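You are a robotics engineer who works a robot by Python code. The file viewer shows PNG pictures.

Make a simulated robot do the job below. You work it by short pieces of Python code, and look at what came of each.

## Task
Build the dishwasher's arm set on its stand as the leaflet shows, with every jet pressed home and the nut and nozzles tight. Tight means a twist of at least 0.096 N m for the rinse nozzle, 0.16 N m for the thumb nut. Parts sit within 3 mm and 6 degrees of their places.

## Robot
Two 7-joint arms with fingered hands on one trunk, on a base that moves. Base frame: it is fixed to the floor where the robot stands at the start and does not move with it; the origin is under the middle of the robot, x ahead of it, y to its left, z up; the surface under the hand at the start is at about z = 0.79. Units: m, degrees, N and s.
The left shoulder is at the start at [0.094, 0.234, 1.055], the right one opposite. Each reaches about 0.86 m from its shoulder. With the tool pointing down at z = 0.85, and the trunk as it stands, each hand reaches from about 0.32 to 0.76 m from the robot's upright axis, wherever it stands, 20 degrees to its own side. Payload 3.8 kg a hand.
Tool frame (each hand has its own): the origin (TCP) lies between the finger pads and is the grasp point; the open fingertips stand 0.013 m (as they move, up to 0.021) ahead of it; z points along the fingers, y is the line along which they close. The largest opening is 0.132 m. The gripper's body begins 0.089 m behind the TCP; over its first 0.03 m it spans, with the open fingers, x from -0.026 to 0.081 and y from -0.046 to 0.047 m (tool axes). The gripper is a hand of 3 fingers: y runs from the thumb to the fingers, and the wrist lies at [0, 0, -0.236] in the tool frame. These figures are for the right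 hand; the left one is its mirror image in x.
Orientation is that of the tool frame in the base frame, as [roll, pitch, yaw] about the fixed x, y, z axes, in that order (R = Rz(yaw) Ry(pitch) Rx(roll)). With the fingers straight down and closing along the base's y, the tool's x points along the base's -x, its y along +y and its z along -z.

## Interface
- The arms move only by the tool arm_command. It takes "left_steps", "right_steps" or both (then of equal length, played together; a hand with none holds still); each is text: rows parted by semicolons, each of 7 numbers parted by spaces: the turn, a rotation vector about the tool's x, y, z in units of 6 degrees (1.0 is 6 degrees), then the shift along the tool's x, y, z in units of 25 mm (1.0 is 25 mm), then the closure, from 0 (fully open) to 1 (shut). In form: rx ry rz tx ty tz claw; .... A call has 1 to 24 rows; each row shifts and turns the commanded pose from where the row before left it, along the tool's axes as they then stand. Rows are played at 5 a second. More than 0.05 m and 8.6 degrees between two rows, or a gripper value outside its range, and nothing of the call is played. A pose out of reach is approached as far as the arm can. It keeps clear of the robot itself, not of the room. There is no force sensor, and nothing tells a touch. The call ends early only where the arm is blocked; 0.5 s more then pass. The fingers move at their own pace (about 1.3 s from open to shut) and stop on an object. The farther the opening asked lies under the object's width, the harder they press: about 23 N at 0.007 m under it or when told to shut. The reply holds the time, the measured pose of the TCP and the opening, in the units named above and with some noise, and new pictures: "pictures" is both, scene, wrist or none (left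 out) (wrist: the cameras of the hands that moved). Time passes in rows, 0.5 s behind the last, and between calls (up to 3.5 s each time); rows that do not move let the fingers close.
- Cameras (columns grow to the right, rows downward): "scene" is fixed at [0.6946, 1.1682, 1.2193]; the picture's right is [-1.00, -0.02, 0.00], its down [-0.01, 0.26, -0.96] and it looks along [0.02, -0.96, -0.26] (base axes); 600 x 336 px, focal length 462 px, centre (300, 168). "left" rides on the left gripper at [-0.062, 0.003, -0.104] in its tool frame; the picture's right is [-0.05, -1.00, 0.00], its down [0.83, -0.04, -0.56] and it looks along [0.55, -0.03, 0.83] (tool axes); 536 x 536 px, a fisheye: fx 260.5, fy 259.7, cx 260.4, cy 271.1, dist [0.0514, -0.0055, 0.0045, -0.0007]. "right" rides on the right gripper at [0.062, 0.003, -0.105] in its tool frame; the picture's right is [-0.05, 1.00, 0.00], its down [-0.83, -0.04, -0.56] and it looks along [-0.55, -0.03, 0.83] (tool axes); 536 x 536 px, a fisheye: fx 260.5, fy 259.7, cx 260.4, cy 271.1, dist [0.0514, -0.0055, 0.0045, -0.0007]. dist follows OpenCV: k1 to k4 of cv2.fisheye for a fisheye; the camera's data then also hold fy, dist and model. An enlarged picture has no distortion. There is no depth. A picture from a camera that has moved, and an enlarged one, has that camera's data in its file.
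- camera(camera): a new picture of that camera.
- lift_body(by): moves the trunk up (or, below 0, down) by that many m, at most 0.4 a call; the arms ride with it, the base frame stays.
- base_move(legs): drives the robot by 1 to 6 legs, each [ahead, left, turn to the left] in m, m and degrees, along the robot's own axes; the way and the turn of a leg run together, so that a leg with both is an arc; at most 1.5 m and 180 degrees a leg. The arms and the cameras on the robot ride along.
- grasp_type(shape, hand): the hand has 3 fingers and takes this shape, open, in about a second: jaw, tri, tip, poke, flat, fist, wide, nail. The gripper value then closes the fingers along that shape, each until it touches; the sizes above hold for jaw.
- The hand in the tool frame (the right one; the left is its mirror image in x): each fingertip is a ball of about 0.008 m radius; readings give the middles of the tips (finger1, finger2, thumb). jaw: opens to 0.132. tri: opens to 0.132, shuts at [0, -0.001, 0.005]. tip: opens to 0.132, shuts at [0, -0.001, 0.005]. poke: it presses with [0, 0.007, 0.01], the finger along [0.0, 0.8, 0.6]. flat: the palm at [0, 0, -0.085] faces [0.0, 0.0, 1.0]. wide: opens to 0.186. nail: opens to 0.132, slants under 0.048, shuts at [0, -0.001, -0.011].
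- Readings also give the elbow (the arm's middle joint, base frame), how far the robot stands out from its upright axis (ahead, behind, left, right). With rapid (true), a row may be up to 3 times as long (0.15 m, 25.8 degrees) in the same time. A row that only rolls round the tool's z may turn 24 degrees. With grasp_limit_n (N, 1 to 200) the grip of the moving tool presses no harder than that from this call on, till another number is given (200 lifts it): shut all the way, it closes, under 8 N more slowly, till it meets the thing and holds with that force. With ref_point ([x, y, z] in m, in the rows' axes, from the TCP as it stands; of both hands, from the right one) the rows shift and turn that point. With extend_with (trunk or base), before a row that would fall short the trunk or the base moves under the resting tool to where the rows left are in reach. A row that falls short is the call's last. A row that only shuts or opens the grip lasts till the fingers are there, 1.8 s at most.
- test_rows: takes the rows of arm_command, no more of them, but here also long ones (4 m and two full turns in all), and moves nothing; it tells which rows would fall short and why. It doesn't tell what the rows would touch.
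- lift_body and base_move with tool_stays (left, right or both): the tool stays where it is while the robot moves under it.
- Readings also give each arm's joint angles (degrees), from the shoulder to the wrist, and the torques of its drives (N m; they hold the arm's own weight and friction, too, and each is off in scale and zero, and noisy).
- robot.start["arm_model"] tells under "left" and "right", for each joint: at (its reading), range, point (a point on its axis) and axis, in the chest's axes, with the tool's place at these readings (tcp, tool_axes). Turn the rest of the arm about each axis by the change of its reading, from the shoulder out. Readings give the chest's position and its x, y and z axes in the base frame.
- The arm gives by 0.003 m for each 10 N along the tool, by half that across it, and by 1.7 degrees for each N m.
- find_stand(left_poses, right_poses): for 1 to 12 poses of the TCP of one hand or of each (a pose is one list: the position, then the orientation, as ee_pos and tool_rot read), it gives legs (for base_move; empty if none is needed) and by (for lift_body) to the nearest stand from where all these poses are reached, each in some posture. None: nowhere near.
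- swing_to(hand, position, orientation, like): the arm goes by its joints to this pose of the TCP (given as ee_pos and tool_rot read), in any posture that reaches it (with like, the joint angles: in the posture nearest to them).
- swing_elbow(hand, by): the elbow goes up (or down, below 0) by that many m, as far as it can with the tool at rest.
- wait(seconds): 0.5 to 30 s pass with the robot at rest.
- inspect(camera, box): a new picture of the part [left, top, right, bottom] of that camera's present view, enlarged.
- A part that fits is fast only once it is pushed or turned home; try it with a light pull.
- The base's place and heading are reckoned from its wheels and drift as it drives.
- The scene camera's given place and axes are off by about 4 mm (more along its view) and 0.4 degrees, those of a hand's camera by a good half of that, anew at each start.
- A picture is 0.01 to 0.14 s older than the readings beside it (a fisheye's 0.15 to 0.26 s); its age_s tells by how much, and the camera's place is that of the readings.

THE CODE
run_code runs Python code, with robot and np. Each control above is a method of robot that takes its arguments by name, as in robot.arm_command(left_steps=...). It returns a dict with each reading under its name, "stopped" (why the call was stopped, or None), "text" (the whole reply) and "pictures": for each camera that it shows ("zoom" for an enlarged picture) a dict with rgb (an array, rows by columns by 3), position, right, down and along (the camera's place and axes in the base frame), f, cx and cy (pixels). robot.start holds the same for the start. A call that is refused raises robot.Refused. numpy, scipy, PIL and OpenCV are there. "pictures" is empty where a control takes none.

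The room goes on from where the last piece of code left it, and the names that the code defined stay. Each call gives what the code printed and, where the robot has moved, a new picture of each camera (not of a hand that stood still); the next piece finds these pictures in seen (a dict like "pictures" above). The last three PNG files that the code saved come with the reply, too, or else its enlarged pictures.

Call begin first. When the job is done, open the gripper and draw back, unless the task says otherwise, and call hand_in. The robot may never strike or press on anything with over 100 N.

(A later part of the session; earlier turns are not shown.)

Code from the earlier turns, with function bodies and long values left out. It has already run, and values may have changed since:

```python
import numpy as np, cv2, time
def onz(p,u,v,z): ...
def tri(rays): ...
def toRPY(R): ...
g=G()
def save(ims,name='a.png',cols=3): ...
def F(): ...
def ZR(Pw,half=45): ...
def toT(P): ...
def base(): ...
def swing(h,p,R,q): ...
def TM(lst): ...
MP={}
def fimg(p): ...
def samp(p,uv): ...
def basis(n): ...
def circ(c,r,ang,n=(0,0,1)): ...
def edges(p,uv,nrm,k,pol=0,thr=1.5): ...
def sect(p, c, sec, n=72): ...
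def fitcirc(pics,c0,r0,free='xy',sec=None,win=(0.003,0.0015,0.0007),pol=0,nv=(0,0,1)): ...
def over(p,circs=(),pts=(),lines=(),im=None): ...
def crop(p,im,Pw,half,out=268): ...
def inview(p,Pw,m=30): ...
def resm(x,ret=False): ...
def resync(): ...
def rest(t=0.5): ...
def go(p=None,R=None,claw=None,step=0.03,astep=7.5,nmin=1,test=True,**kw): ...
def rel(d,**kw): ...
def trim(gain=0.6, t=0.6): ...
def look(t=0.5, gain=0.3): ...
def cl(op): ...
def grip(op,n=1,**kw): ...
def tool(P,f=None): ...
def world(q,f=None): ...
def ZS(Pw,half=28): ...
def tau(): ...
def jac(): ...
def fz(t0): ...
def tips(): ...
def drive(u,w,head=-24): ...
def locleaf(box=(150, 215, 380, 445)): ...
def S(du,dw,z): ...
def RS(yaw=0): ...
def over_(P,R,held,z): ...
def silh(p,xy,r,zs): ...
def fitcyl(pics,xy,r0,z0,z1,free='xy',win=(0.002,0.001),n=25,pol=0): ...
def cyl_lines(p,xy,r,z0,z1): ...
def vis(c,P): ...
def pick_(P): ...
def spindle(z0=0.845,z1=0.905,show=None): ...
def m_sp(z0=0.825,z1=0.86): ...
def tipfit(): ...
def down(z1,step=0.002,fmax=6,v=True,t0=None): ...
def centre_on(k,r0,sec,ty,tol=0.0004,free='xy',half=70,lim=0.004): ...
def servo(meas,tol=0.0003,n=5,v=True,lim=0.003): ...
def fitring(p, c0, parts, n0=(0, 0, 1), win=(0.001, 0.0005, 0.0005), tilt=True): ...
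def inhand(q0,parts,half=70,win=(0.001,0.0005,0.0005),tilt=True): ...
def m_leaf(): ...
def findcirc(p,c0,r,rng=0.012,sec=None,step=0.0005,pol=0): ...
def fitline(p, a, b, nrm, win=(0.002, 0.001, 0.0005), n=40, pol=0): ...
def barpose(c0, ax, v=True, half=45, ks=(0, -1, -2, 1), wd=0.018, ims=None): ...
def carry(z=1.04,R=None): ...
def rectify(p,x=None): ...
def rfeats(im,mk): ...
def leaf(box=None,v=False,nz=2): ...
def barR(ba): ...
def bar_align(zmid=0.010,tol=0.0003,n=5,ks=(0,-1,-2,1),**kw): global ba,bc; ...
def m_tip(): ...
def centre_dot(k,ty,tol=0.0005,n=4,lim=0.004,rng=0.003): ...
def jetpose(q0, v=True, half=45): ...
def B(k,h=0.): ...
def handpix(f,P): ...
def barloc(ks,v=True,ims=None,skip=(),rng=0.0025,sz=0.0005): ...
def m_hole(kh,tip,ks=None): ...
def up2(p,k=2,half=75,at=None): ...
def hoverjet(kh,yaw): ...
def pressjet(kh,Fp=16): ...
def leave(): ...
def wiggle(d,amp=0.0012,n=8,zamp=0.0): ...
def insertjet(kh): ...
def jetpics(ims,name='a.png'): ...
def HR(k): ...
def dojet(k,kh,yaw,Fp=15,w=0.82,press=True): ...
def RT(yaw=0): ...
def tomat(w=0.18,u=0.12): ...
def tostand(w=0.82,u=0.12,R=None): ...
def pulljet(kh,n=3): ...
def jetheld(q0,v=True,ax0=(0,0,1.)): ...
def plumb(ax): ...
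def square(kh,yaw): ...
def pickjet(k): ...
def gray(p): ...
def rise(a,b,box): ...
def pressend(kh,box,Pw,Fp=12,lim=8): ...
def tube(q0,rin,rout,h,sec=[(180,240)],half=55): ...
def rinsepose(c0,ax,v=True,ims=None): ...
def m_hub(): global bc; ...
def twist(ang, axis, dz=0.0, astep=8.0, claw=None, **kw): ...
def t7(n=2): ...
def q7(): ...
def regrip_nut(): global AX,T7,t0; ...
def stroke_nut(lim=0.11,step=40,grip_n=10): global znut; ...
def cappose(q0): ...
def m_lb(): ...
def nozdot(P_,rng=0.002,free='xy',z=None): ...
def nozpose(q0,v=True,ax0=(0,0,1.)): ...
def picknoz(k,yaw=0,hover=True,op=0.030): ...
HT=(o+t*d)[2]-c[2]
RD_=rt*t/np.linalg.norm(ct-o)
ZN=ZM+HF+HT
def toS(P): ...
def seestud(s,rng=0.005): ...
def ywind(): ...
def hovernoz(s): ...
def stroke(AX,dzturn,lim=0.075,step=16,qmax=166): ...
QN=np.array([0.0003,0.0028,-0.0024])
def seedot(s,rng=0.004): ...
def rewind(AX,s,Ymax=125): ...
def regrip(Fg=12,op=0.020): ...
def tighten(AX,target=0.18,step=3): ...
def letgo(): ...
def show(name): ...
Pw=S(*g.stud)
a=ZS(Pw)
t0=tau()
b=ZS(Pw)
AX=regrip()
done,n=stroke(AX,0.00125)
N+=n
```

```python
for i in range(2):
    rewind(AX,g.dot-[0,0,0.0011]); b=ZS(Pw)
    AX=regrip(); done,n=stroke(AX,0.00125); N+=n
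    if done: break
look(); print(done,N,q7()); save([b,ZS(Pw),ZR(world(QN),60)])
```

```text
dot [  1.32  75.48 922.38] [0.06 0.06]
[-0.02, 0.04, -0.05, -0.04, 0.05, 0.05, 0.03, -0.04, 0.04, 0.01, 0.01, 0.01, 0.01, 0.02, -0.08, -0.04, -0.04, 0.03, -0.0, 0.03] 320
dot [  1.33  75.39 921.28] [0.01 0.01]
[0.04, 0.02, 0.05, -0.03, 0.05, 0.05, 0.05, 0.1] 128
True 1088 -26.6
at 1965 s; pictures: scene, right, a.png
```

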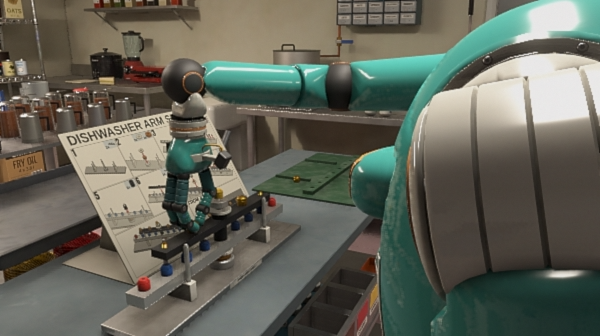

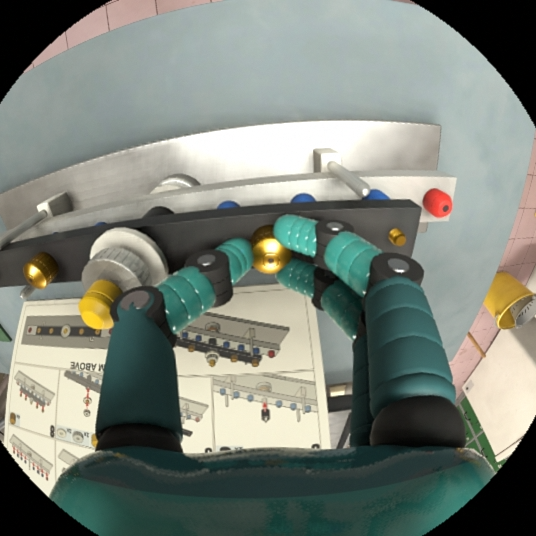

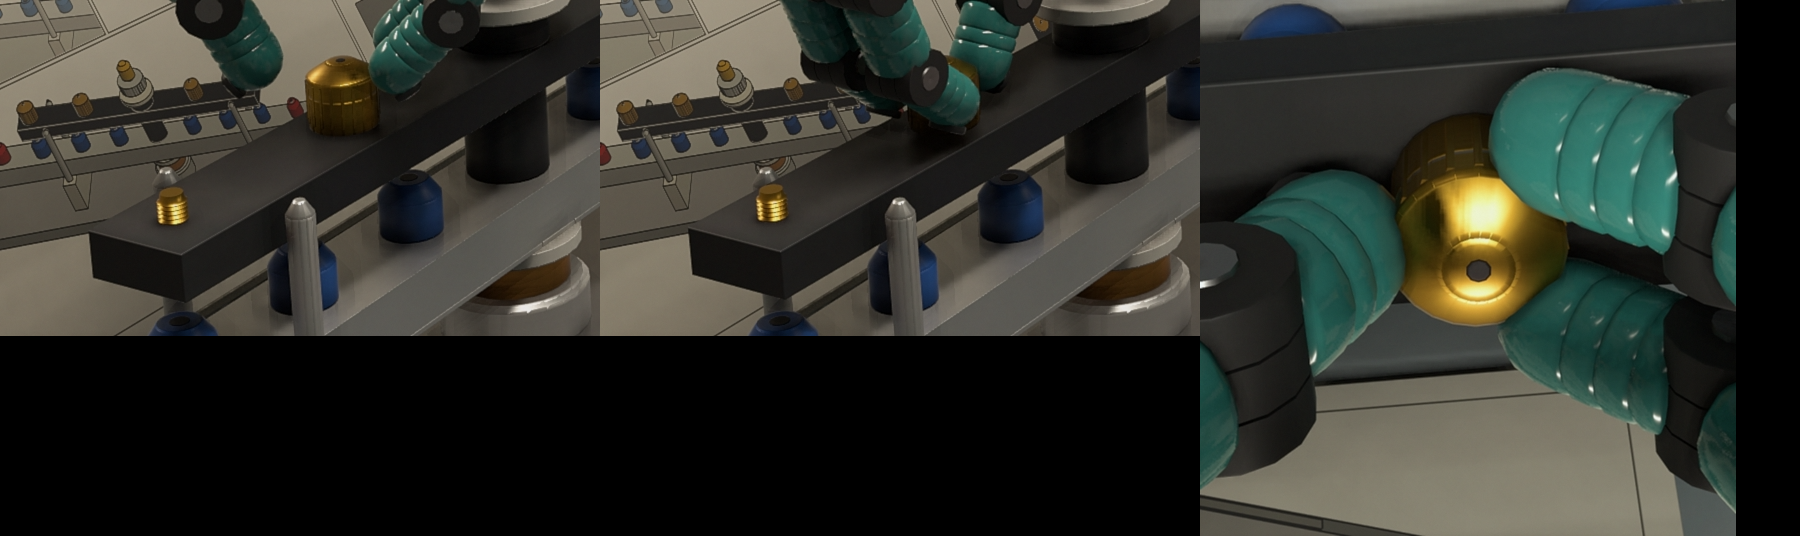

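```python
ok,i1,i2=tighten(AX,0.19); print(ok,q7()); save([i1,i2,ZS(Pw)])
```

```text
tighten [0.097, 0.12, 0.123, 0.097, 0.103, 0.143, 0.18, 0.167, 0.19]
True -2.5
at 1980 s; pictures: scene, right, a.png
```

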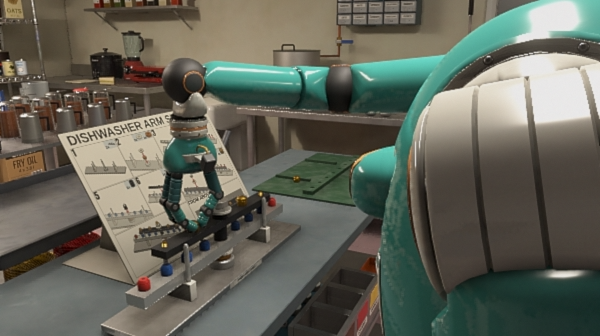

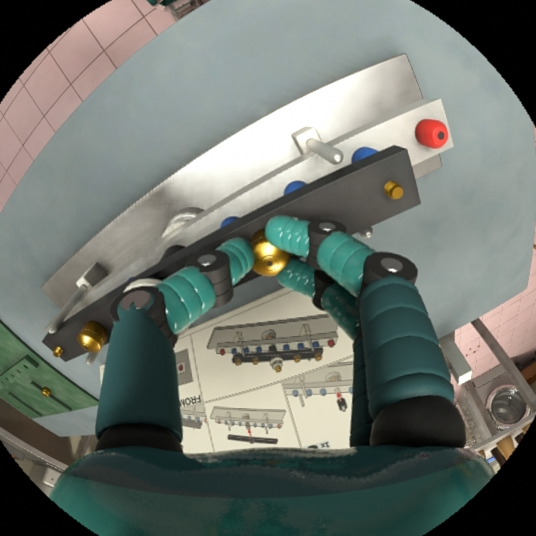

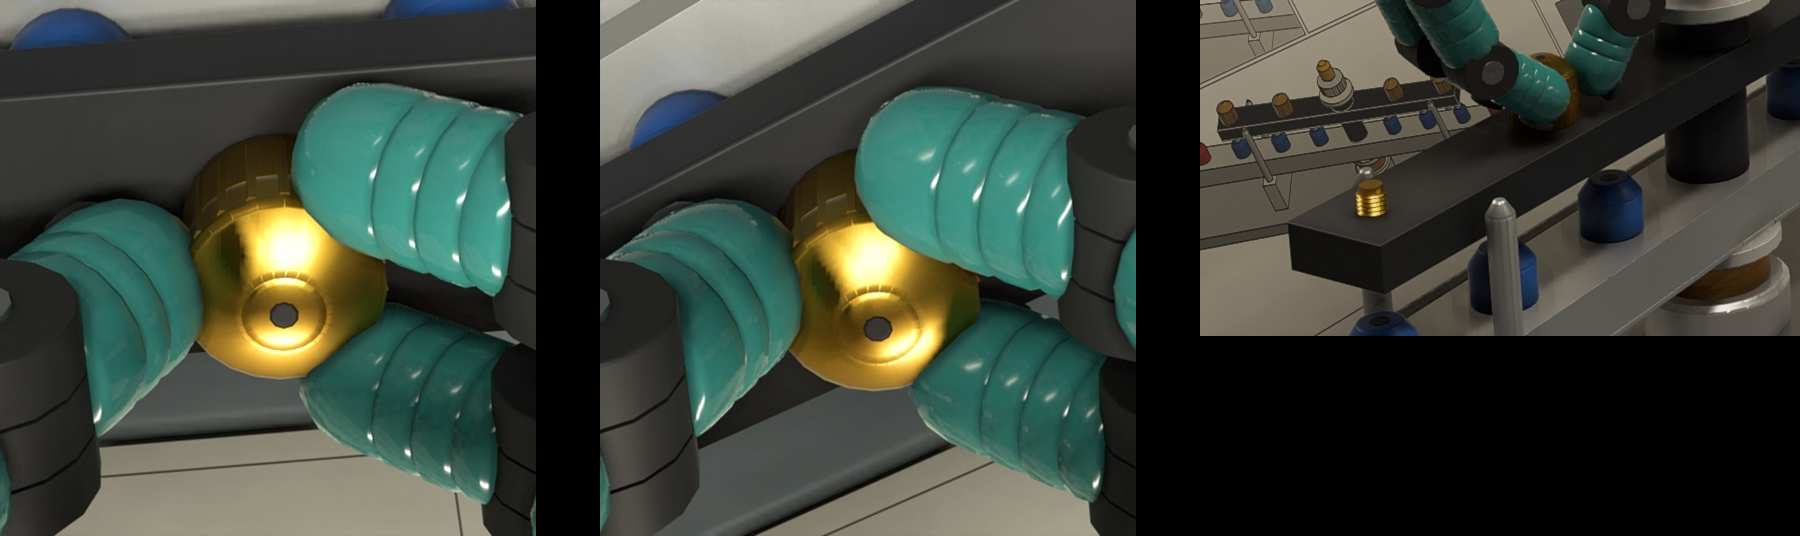

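```python
t=t7(6)-g.T7; print('held',t)
if t<0.175:
    for i in range(3):
        twist(-3,AX); t=t7(5)-g.T7; print(round(t,3))
        if t>0.18: break
letgo(); look(); save([ZS(Pw),ZR(S(*g.dot),60)])
```

```text
held 0.17095238095238097
0.208
free torque 0.0
at 1992 s; pictures: scene, right, a.png
```

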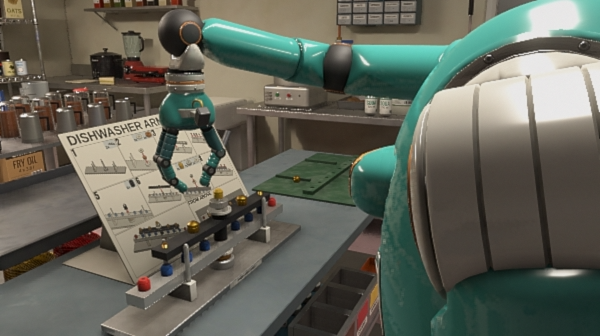

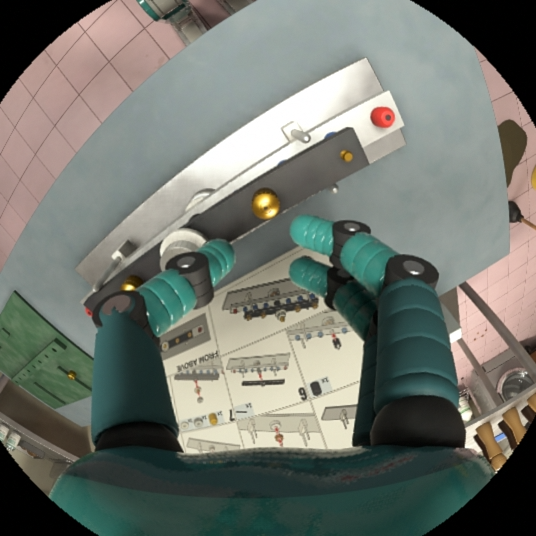

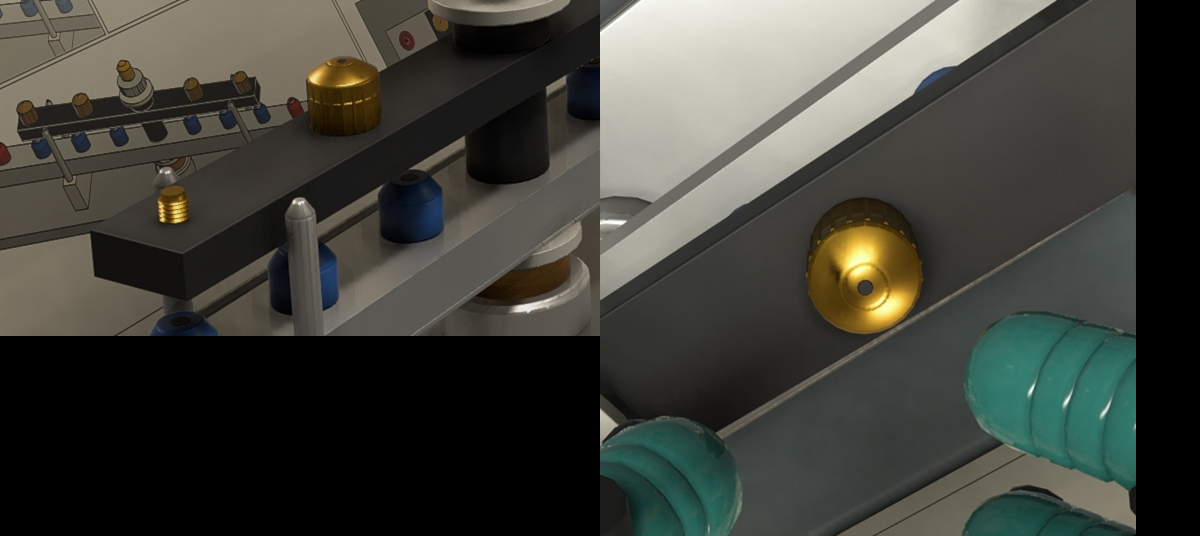

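```python
print(toRPY(g.cR@RT(0).T),q7(),toRPY(g.cR@RS(0).T)); print(toT(MP['n3']),toT(MP['n1']),toT(g.moff),g.x); show('drive'); show('RT'); show('RS')
```

```text
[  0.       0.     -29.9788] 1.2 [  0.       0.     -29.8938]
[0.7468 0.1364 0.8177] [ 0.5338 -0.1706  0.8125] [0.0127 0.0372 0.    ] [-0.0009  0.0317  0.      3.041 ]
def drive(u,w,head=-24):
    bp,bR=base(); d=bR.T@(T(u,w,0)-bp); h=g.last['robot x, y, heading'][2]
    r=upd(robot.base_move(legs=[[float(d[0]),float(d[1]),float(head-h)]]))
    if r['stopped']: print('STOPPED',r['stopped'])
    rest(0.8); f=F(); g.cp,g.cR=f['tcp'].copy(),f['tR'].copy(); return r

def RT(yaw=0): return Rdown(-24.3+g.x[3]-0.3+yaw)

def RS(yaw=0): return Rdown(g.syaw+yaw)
at 1992 s; pictures: none, as the robot has not moved
```

```python
tomat(0.24,0.16); R=RT(-70); ty=np.array([0,0.003,0]); P_=MP['n3']+g.moff
go(over_(P_,R,ty,0.93),R,claw=cl(0.026),grasp_limit_n=200); go([g.cp[0],g.cp[1],0.87]); trim(); look(); z=ZR(P_,70); save([g.full,over(z,[(P_-[0,0,HT],0.01)])])
```

```text
at 2005 s; pictures: scene, right, left, a.png
```

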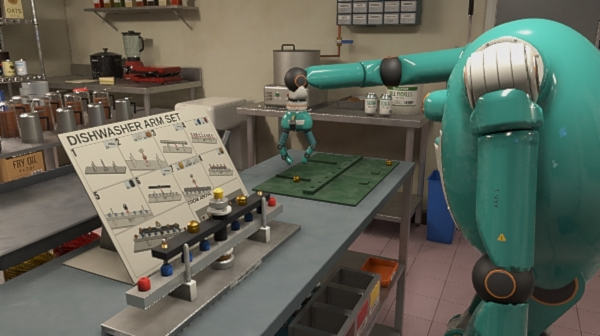

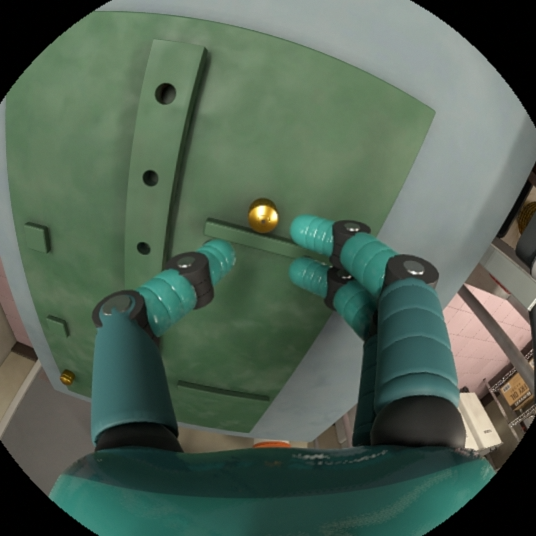

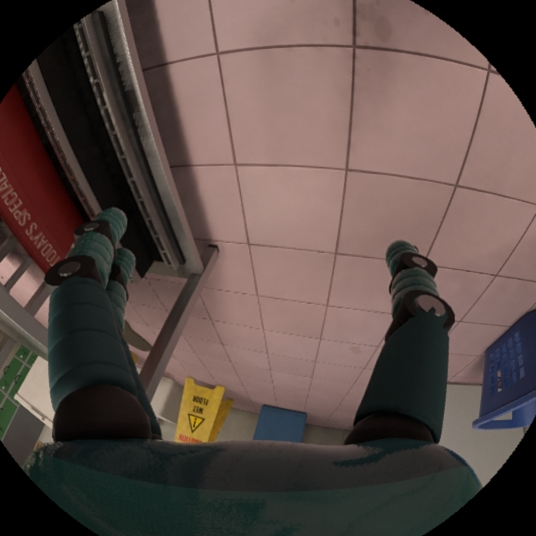

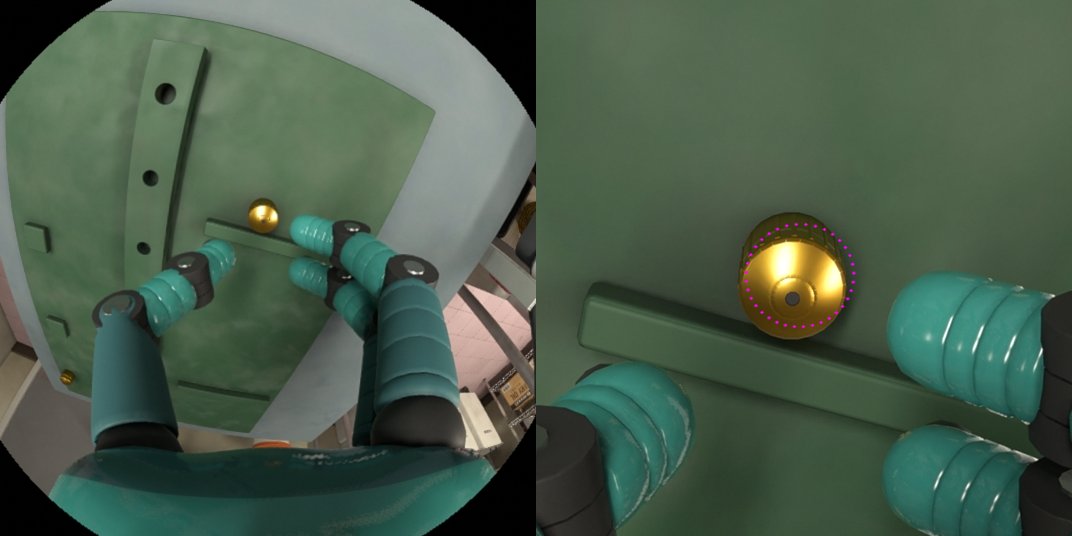

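```python
R=RT(-75); go(over_(P_,R,ty,0.856),R); trim(); look(); a=picknoz('n3',-75,hover=False,op=0.026); save([a,g.him])
```

```text
found [-0.2 -3.   0. ] (0.017, 1.0, 72)
  off [-0.57  0.64]  off [-0.42  0.58]  off [ 0.35 -0.64]
  off [0.42 0.25]
rim 2.4 2.1 (0.019, 1.0, 41); rim 1.6 1.3 (0.018, 1.0, 41); 
dot [ 0.08  3.22 -2.64] tilt [0.1 0.2] (0.024, 1.0, 72) (0.021, 1.0, 14)
opening 0.0133
dot [-0.32  3.34 -2.63] tilt [-0.3 -2.3] (0.028, 1.0, 72) (0.048, 1.0, 14)
at 2021 s; pictures: scene, right, a.png
```

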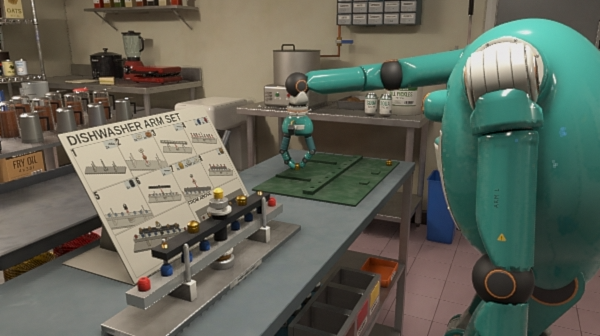

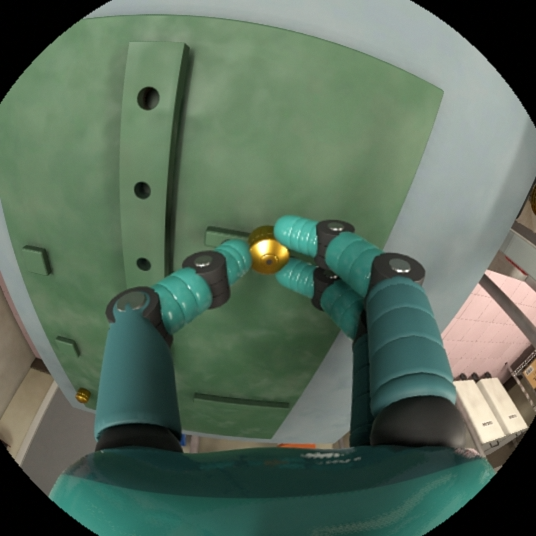

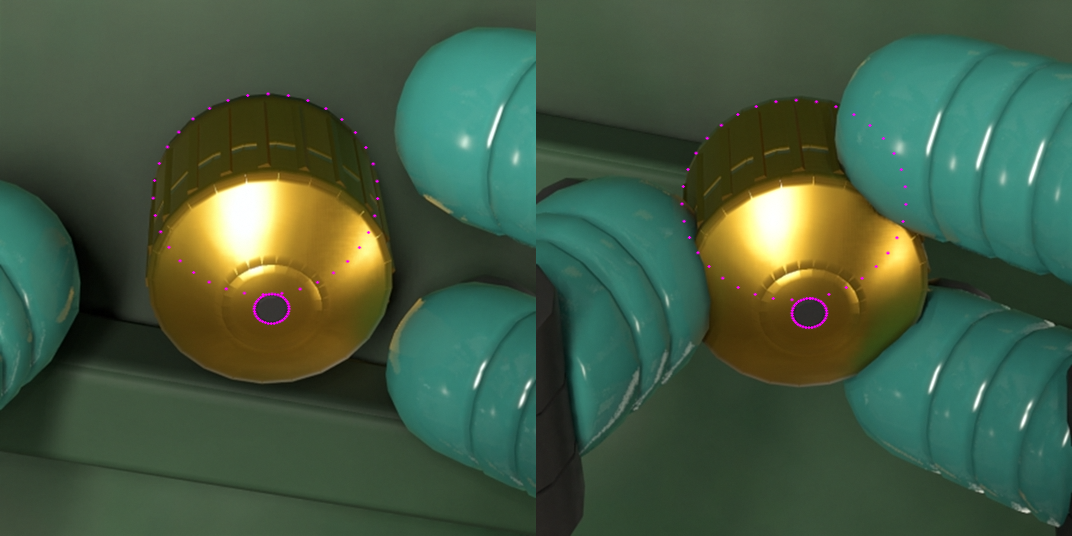

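```python
tostand(0.87,R=RT(0)); ims=hovernoz((0.002,0.145,0.909)); Pw=S(*g.stud); a=ZS(Pw); print(q7(),g.cp,toRPY(g.cR@RS(0).T)); save(ims,'b.png'); save([a,g.full],'a.png')
```

```text
leaflet [ 1.36 30.49  0.07] 3.3 inliers 889 of 995
 stud [  3.18 144.69 909.  ] 3.01 (0.026, 1.0, 72)
 stud [  2.66 144.7  909.  ] 3.02 (0.012, 1.0, 72)
stud top [  2.81 144.48 909.67] [0.11 0.11]
dot [-0.4   2.91 -2.63] tilt [-0.6 -1.9] (0.019, 1.0, 72) (0.049, 1.0, 14)
  off [0.44 0.63]
  off [0.49 0.74]  off [-0.62  0.6 ]leaflet [ 0.42 31.22  0.24] 3.19 inliers 26 of 29
  off [-0.49 -0.58]leaflet [ 0.1  30.79 -0.04] 3.26 inliers 25 of 29
  off [-0.03  0.35]
-150.6 [0.9257 0.5417 0.9292] [  1.9385  -0.167  125.0853]
at 2050 s; pictures: scene, right, left, b.png, a.png
```

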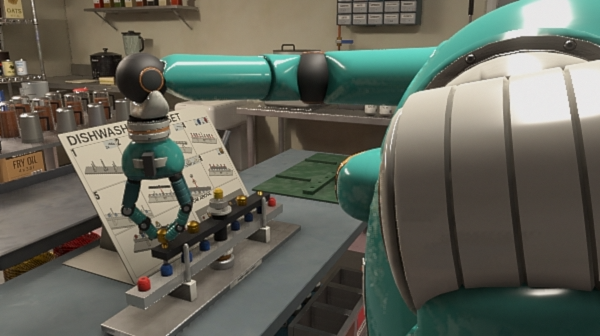

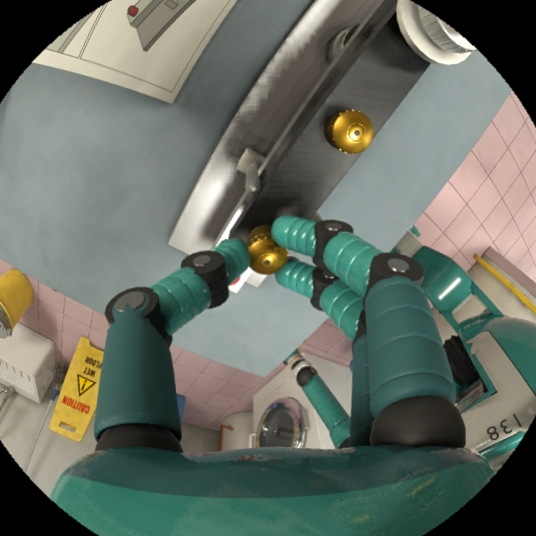

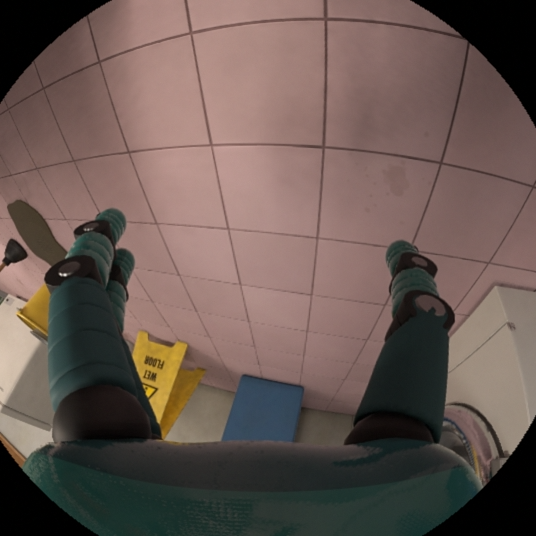

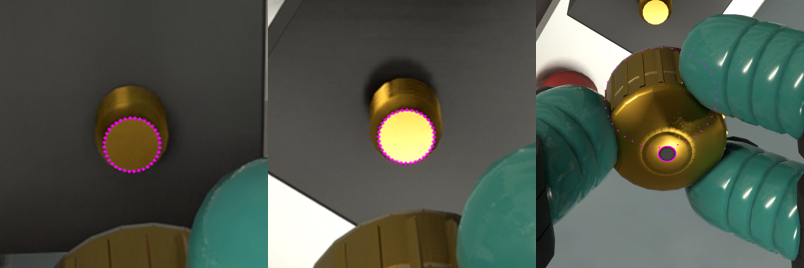

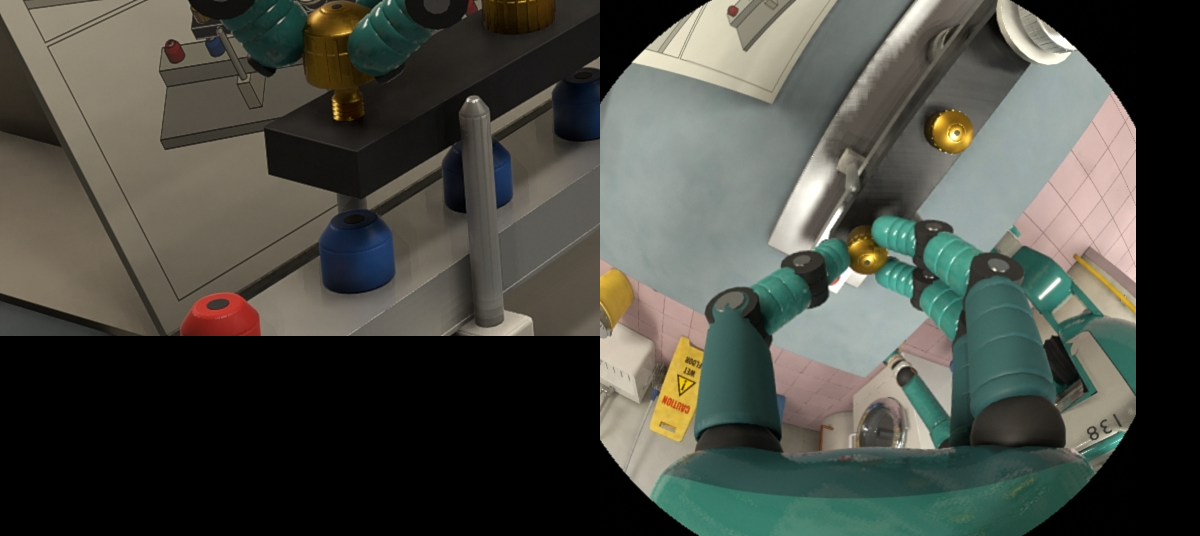

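```python
rest(); a=ZS(Pw); t0=tau(); g.T7=t7(2)
for i in range(11):
    rel([0,0,-0.001]); F_=fz(t0); b=ZS(Pw); dd=(g.stud[2]+g.nb[2]-g.cp[2])*1000
    px=rise(a,b,(262,135,380,200)); print('%.1fmm %.1fN %dpx'%(dd,F_,px),end='; ')
    if F_>3 or dd>6.2 or px<-9: break
look(); save([a,b,ZR(world(g.nt),60)])
```

```text
-2.2mm 0.3N 0px; -1.2mm 1.5N 0px; -0.2mm 0.5N 0px; 0.8mm -0.3N 0px; 1.8mm 0.9N 0px; 2.8mm 0.4N 0px; 3.8mm 1.1N 0px; 4.8mm 0.9N 0px; 5.8mm 1.0N 0px; 6.8mm 1.8N -2px;
at 2057 s; pictures: scene, right, a.png
```

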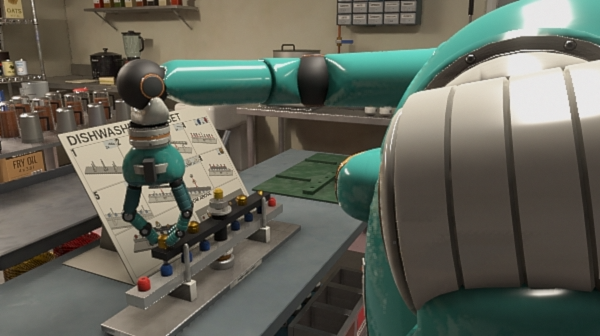

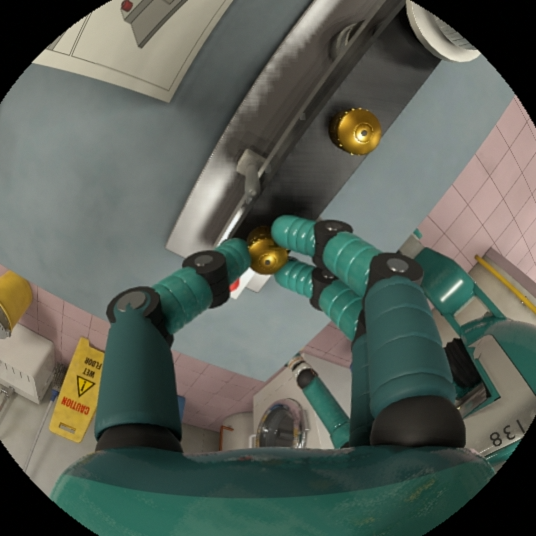

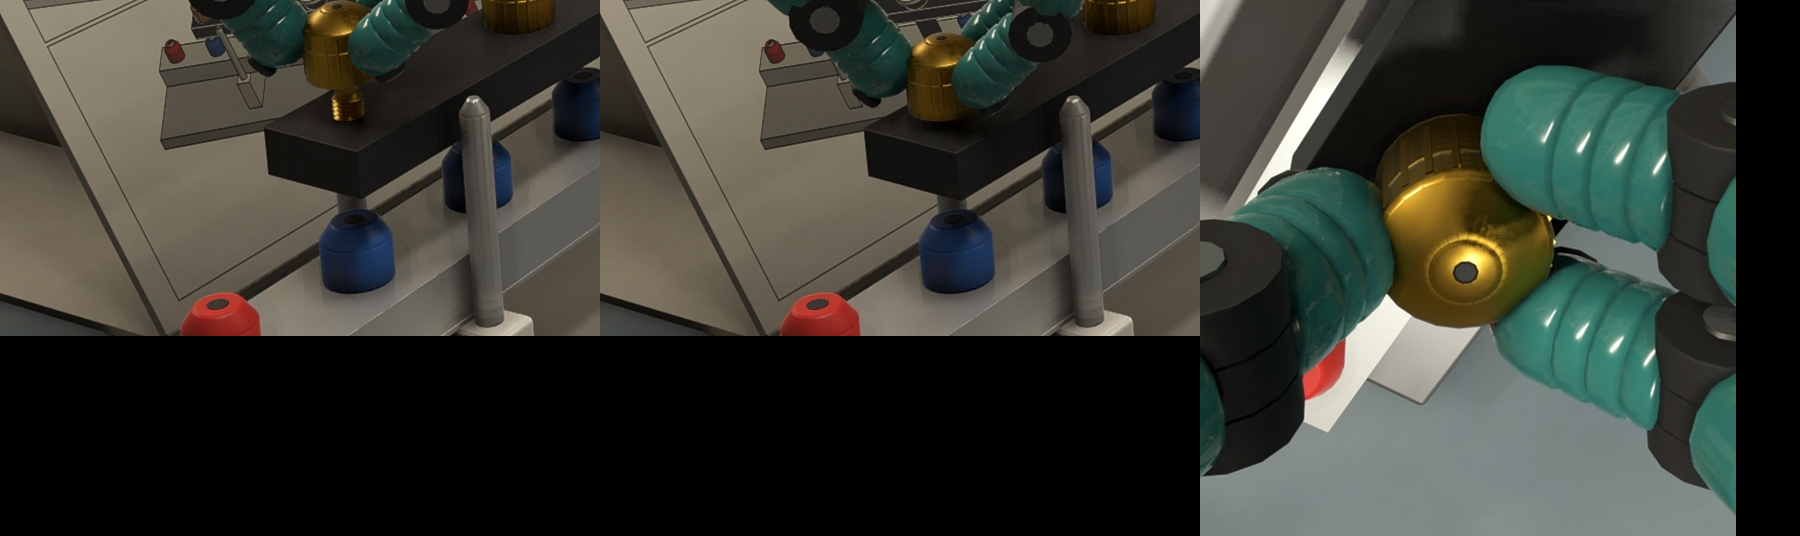

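```python
rel([0,0,-0.001]); b=ZS(Pw); print(fz(t0),rise(a,b,(262,135,380,200)))
rel(S(-0.0015,0,0)-S(0,0,0)); b=ZS(Pw); print(fz(t0),rise(a,b,(262,135,380,200)))
AX=world(0.5*(g.nt+g.nb)); print(toS(AX)*1000); done,n=stroke(AX,0.0); N=n; look(); c=ZS(Pw); print(done,N,q7(),fz(t0),rise(a,c,(262,135,380,200))); save([b,c,ZR(world(g.nt),60)])
```

```text
2.5664106250634244 -3
3.439851039484404 -5
[  3.1122 144.5207 912.8622]
[0.06, -0.02, -0.04, 0.04, -0.02, 0.05, 0.03, -0.03, 0.05, 0.04, 0.05, 0.03, 0.02, -0.04, -0.04, 0.05, 0.05, 0.02, 0.03] 304
False 304 154.2 2.9483091026436856 -2
at 2073 s; pictures: scene, right, a.png
```

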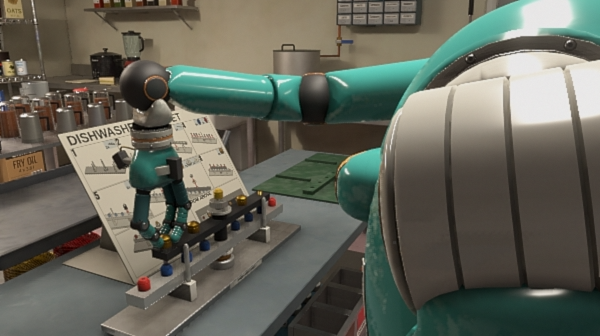

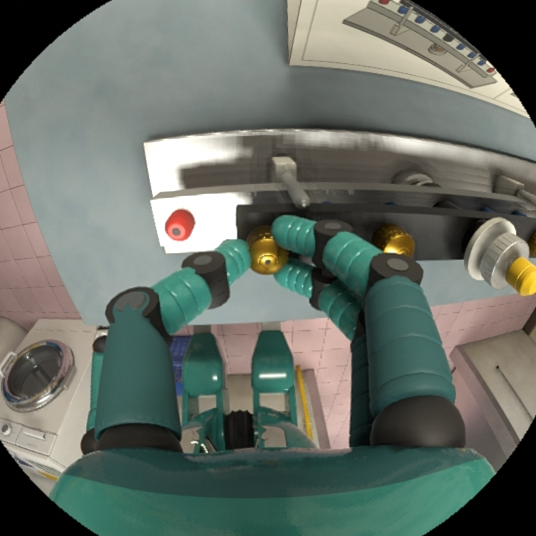

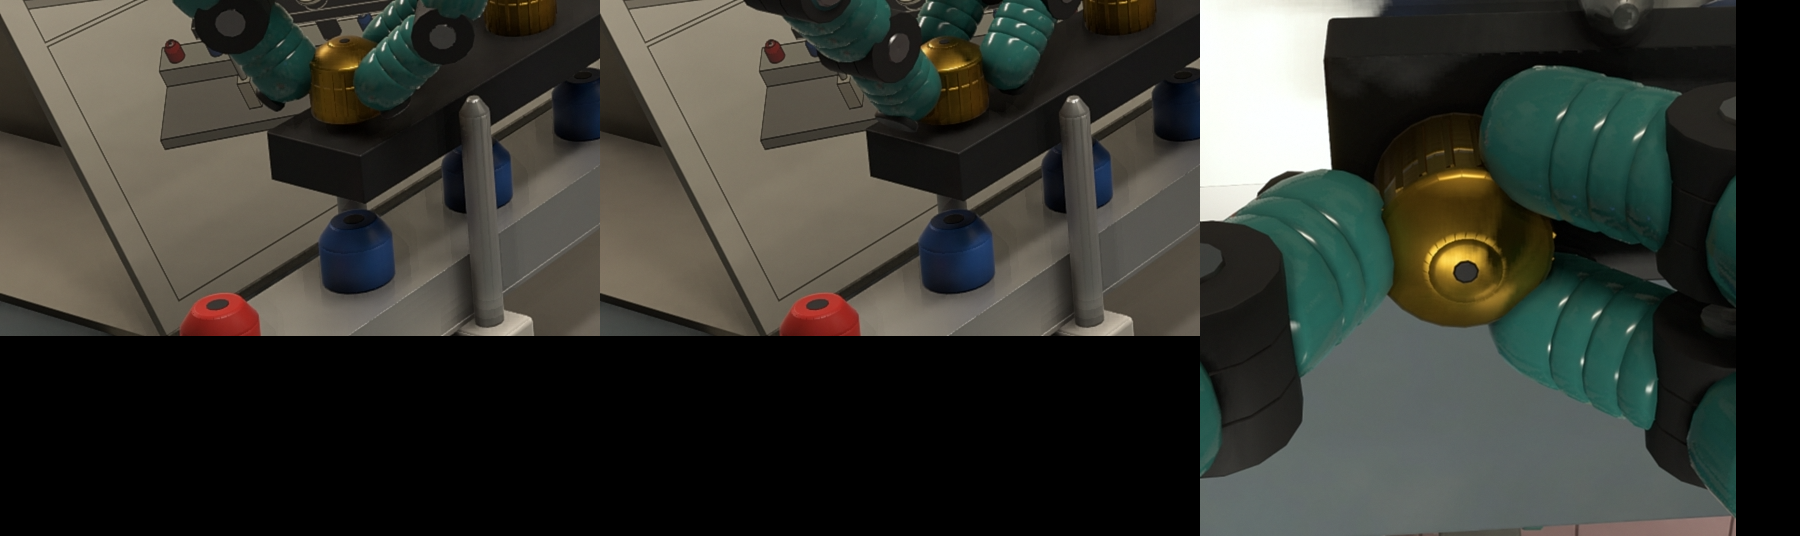

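```python
rewind(AX,toS(world(g.nt))); b=ZS(Pw); print(q7(),g.cp); save([b,g.z])
```

```text
leaflet [-0.66 30.71 -0.16] 3.17 inliers 23 of 26
Traceback (most recent call last):
  File "code131", line 1, in <module>
    rewind(AX,toS(world(g.nt))); b=ZS(Pw); print(q7(),g.cp); save([b,g.z])
    ~~~~~~^^^^^^^^^^^^^^^^^^^^^
RuntimeError: dot not seen (0.078, 1.0, 72)
at 2085 s; pictures: scene, right, a.png
```

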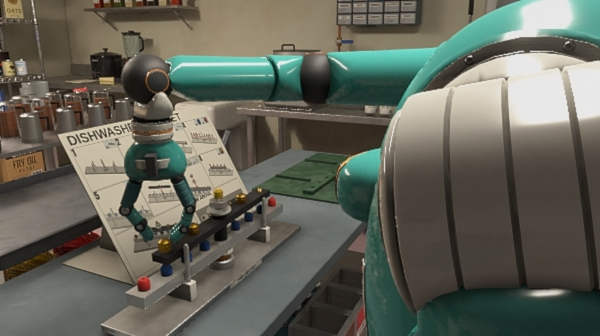

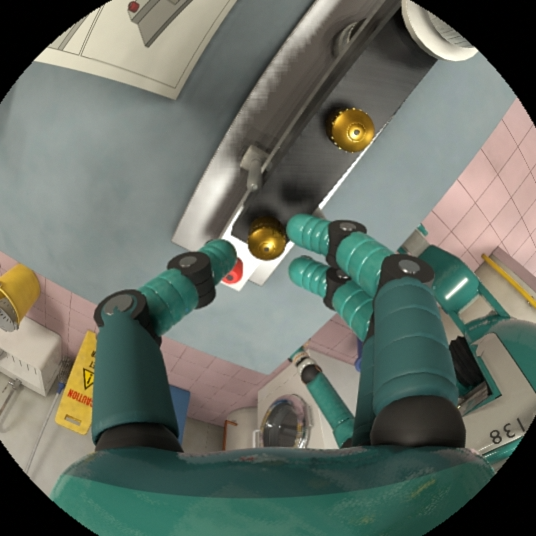

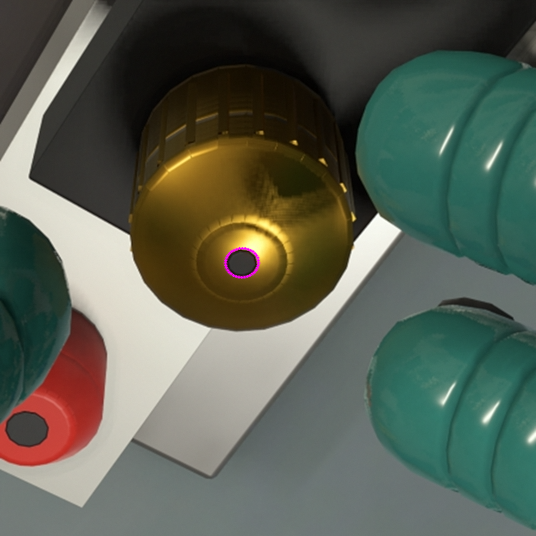

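```python
code='''
def seedot(s,rng=0.004):
    c,q=nozdot(S(*s),rng)
    if q[1]<0.85 or q[0]>0.13: save([over(g.z,[(c,RD_)])]); raise RuntimeError('dot not seen %s'%(q,))
    o=toS(g.z['position']); d=toS(c)-o; return (o,d/np.linalg.norm(d)),toS(c)
'''
open('/workdir/lib34.py','w').write(code); exec(code)
s0=toS(world(g.nt))-[0,0,0.008]; look(); leaf(); r2,s2=seedot(s0); print(s2*1000)
twist(-125,AX,astep=8.4); look(); leaf(); r1,s1=seedot(s2); print(s1*1000); P3,e=tri([r1,r2]); print(P3*1000,e)
b=ZS(Pw); print(rise(a,b,(262,135,380,200))); save([a,b,ZS(S(0,0,0.9),90)])
```

```text
leaflet [-0.29 31.04  0.08] 3.14 inliers 26 of 29
[  3.9639 143.4359 921.8895]
[ -0.17   145.9518 921.8895]
[  2.4065 145.899  916.8572] [0.0001800107014833338, 0.000180010701483338]
-10
at 2090 s; pictures: scene, right, a.png
```

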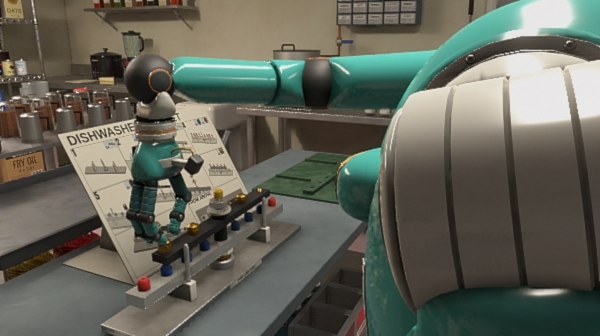

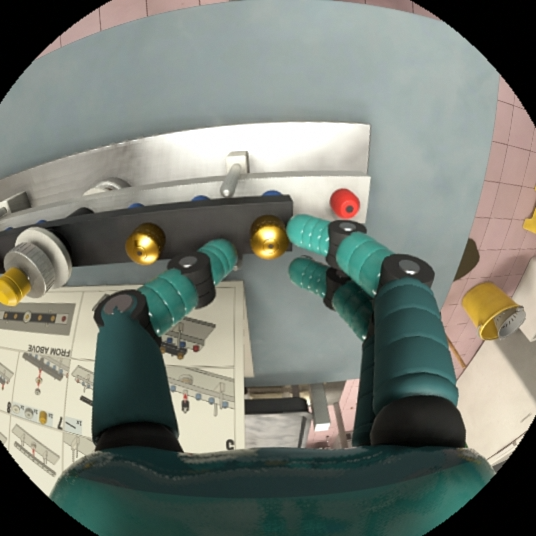

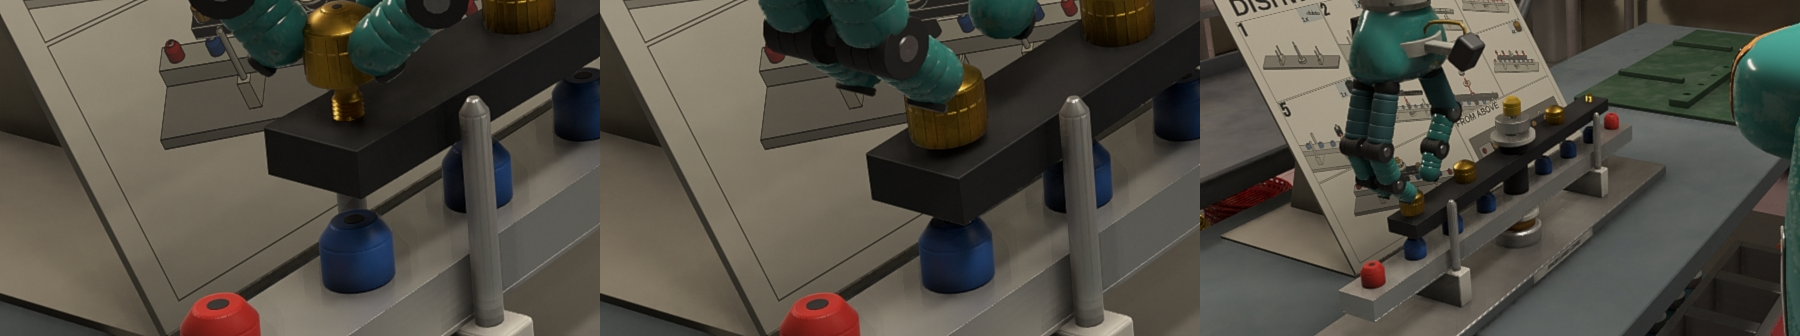

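```python
g.dotL=P3.copy(); NL=N; go([g.cp[0],g.cp[1],0.99],step=0.012); tomat(0.0,0.08); R=RT(0); MP['n1'][2]=ZN; P_=MP['n1']+g.moff
go(over_(P_,R,ty,0.93),R,claw=cl(0.030),grasp_limit_n=200); go([g.cp[0],g.cp[1],0.87]); trim(); look(); z=ZR(P_,70); save([g.full,over(z,[(P_-[0,0,HT],0.01)])])
```

```text
at 2108 s; pictures: scene, right, left, a.png
```

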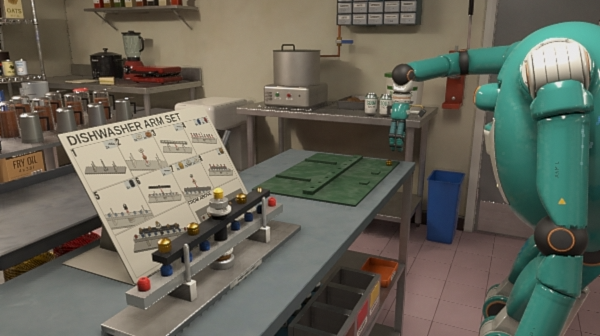

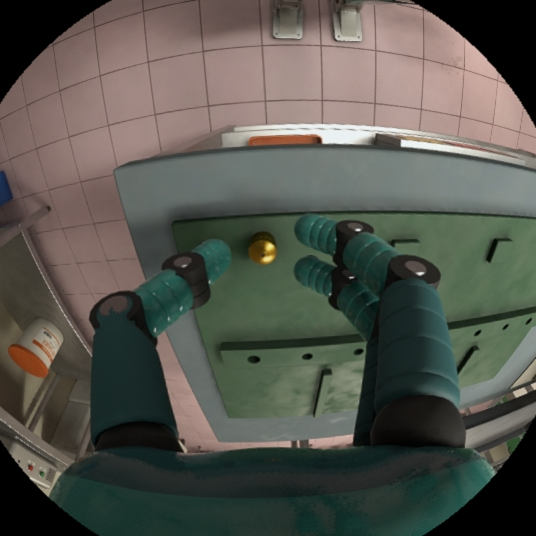

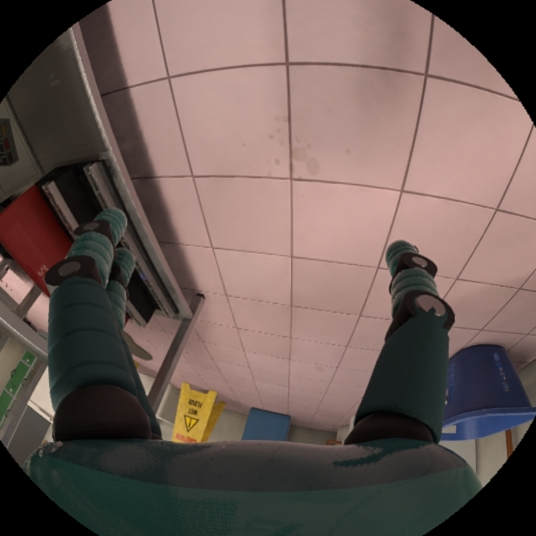

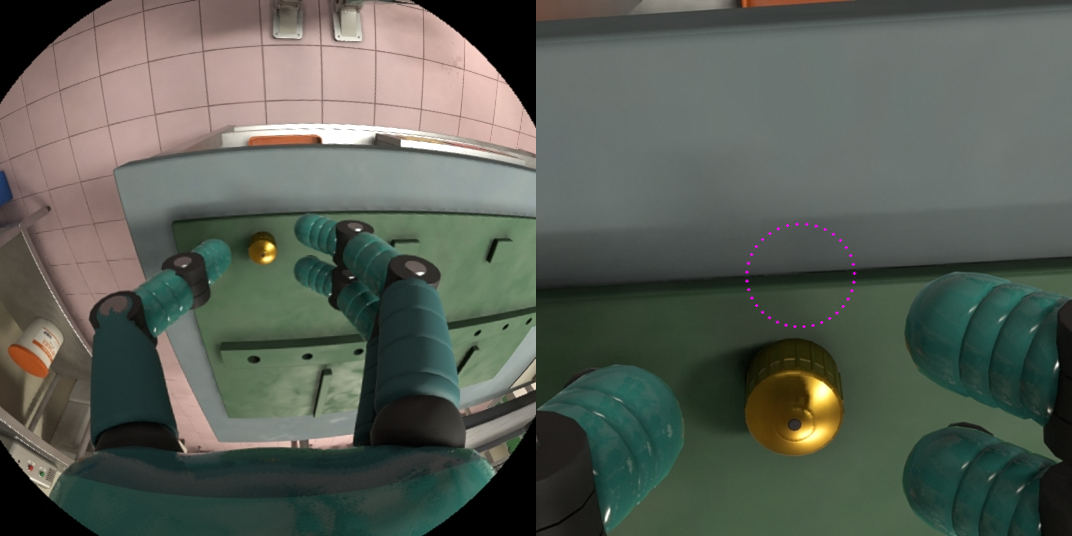

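```python
c=onz(z,795-536,425,ZN); g.moff=(c-MP['n1'])*[1,1,0]; print(toT(g.moff)); go(over_(c,R,ty,0.856),R); trim(); look(); a=picknoz('n1',0,hover=False); save([a,g.him])
```

```text
[0.0427 0.0337 0.    ]
found [-0.8  0.8  0. ] (0.015, 1.0, 72)
  off [-1.31  1.23]  off [0.26 0.45]
  off [0.23 0.13]
rim 2.7 2.6 (0.027, 0.98, 41); rim 0.4 1.4 (0.025, 1.0, 41); 
dot [-0.42  2.71 -3.19] tilt [-0.2  0. ] (0.019, 1.0, 72) (0.04, 0.79, 14)
opening 0.0109
dot [-1.11  2.39 -3.2 ] tilt [-1.4 -1.2] (0.023, 1.0, 72) (0.018, 1.0, 14)
at 2123 s; pictures: scene, right, a.png
```

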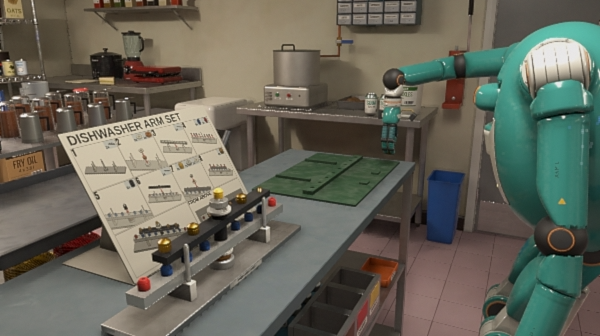

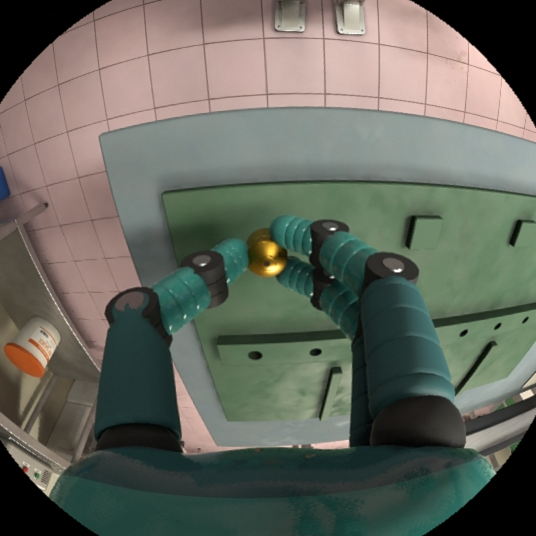

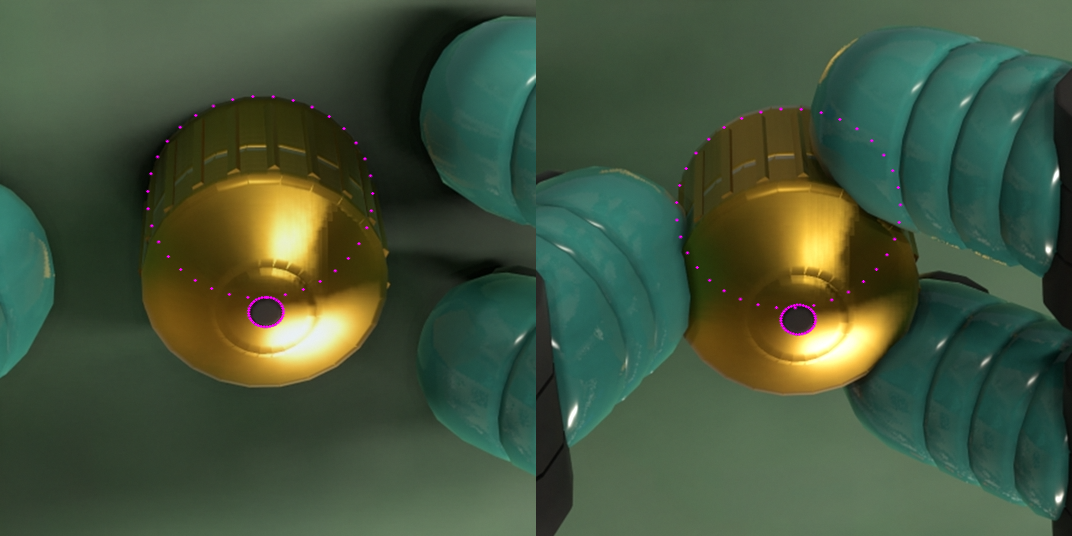

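```python
tostand(0.72,R=RT(0)); ims=hovernoz((-0.002,-0.1445,0.915)); Pw=S(*g.stud); a=ZS(Pw,22); print(q7(),g.cp,toRPY(g.cR@RS(0).T)); save(ims,'b.png'); save([a,g.full],'a.png')
```

```text
leaflet [ 5.93 32.02  0.01] 3.61 inliers 930 of 1002
 stud [  -1.5  -144.08  915.  ] 3.06 (0.026, 0.96, 71)
 stud [  -2.77 -143.68  915.  ] 3.04 (0.022, 1.0, 72)
stud top [  -2.35 -144.3   916.87] [0.11 0.11]
dot [-1.25  2.82 -3.19] tilt [-1.5 -1.7] (0.022, 1.0, 72) (0.016, 1.0, 14)
  off [ 0.69 -0.36]
  off [ 1.15 -0.06]  off [-1.06 -0.35]  off [ 0.01 -0.21]
-158.1 [0.8218 0.2744 0.9351] [  2.172    0.7964 122.7361]
at 2148 s; pictures: scene, right, left, b.png, a.png
```

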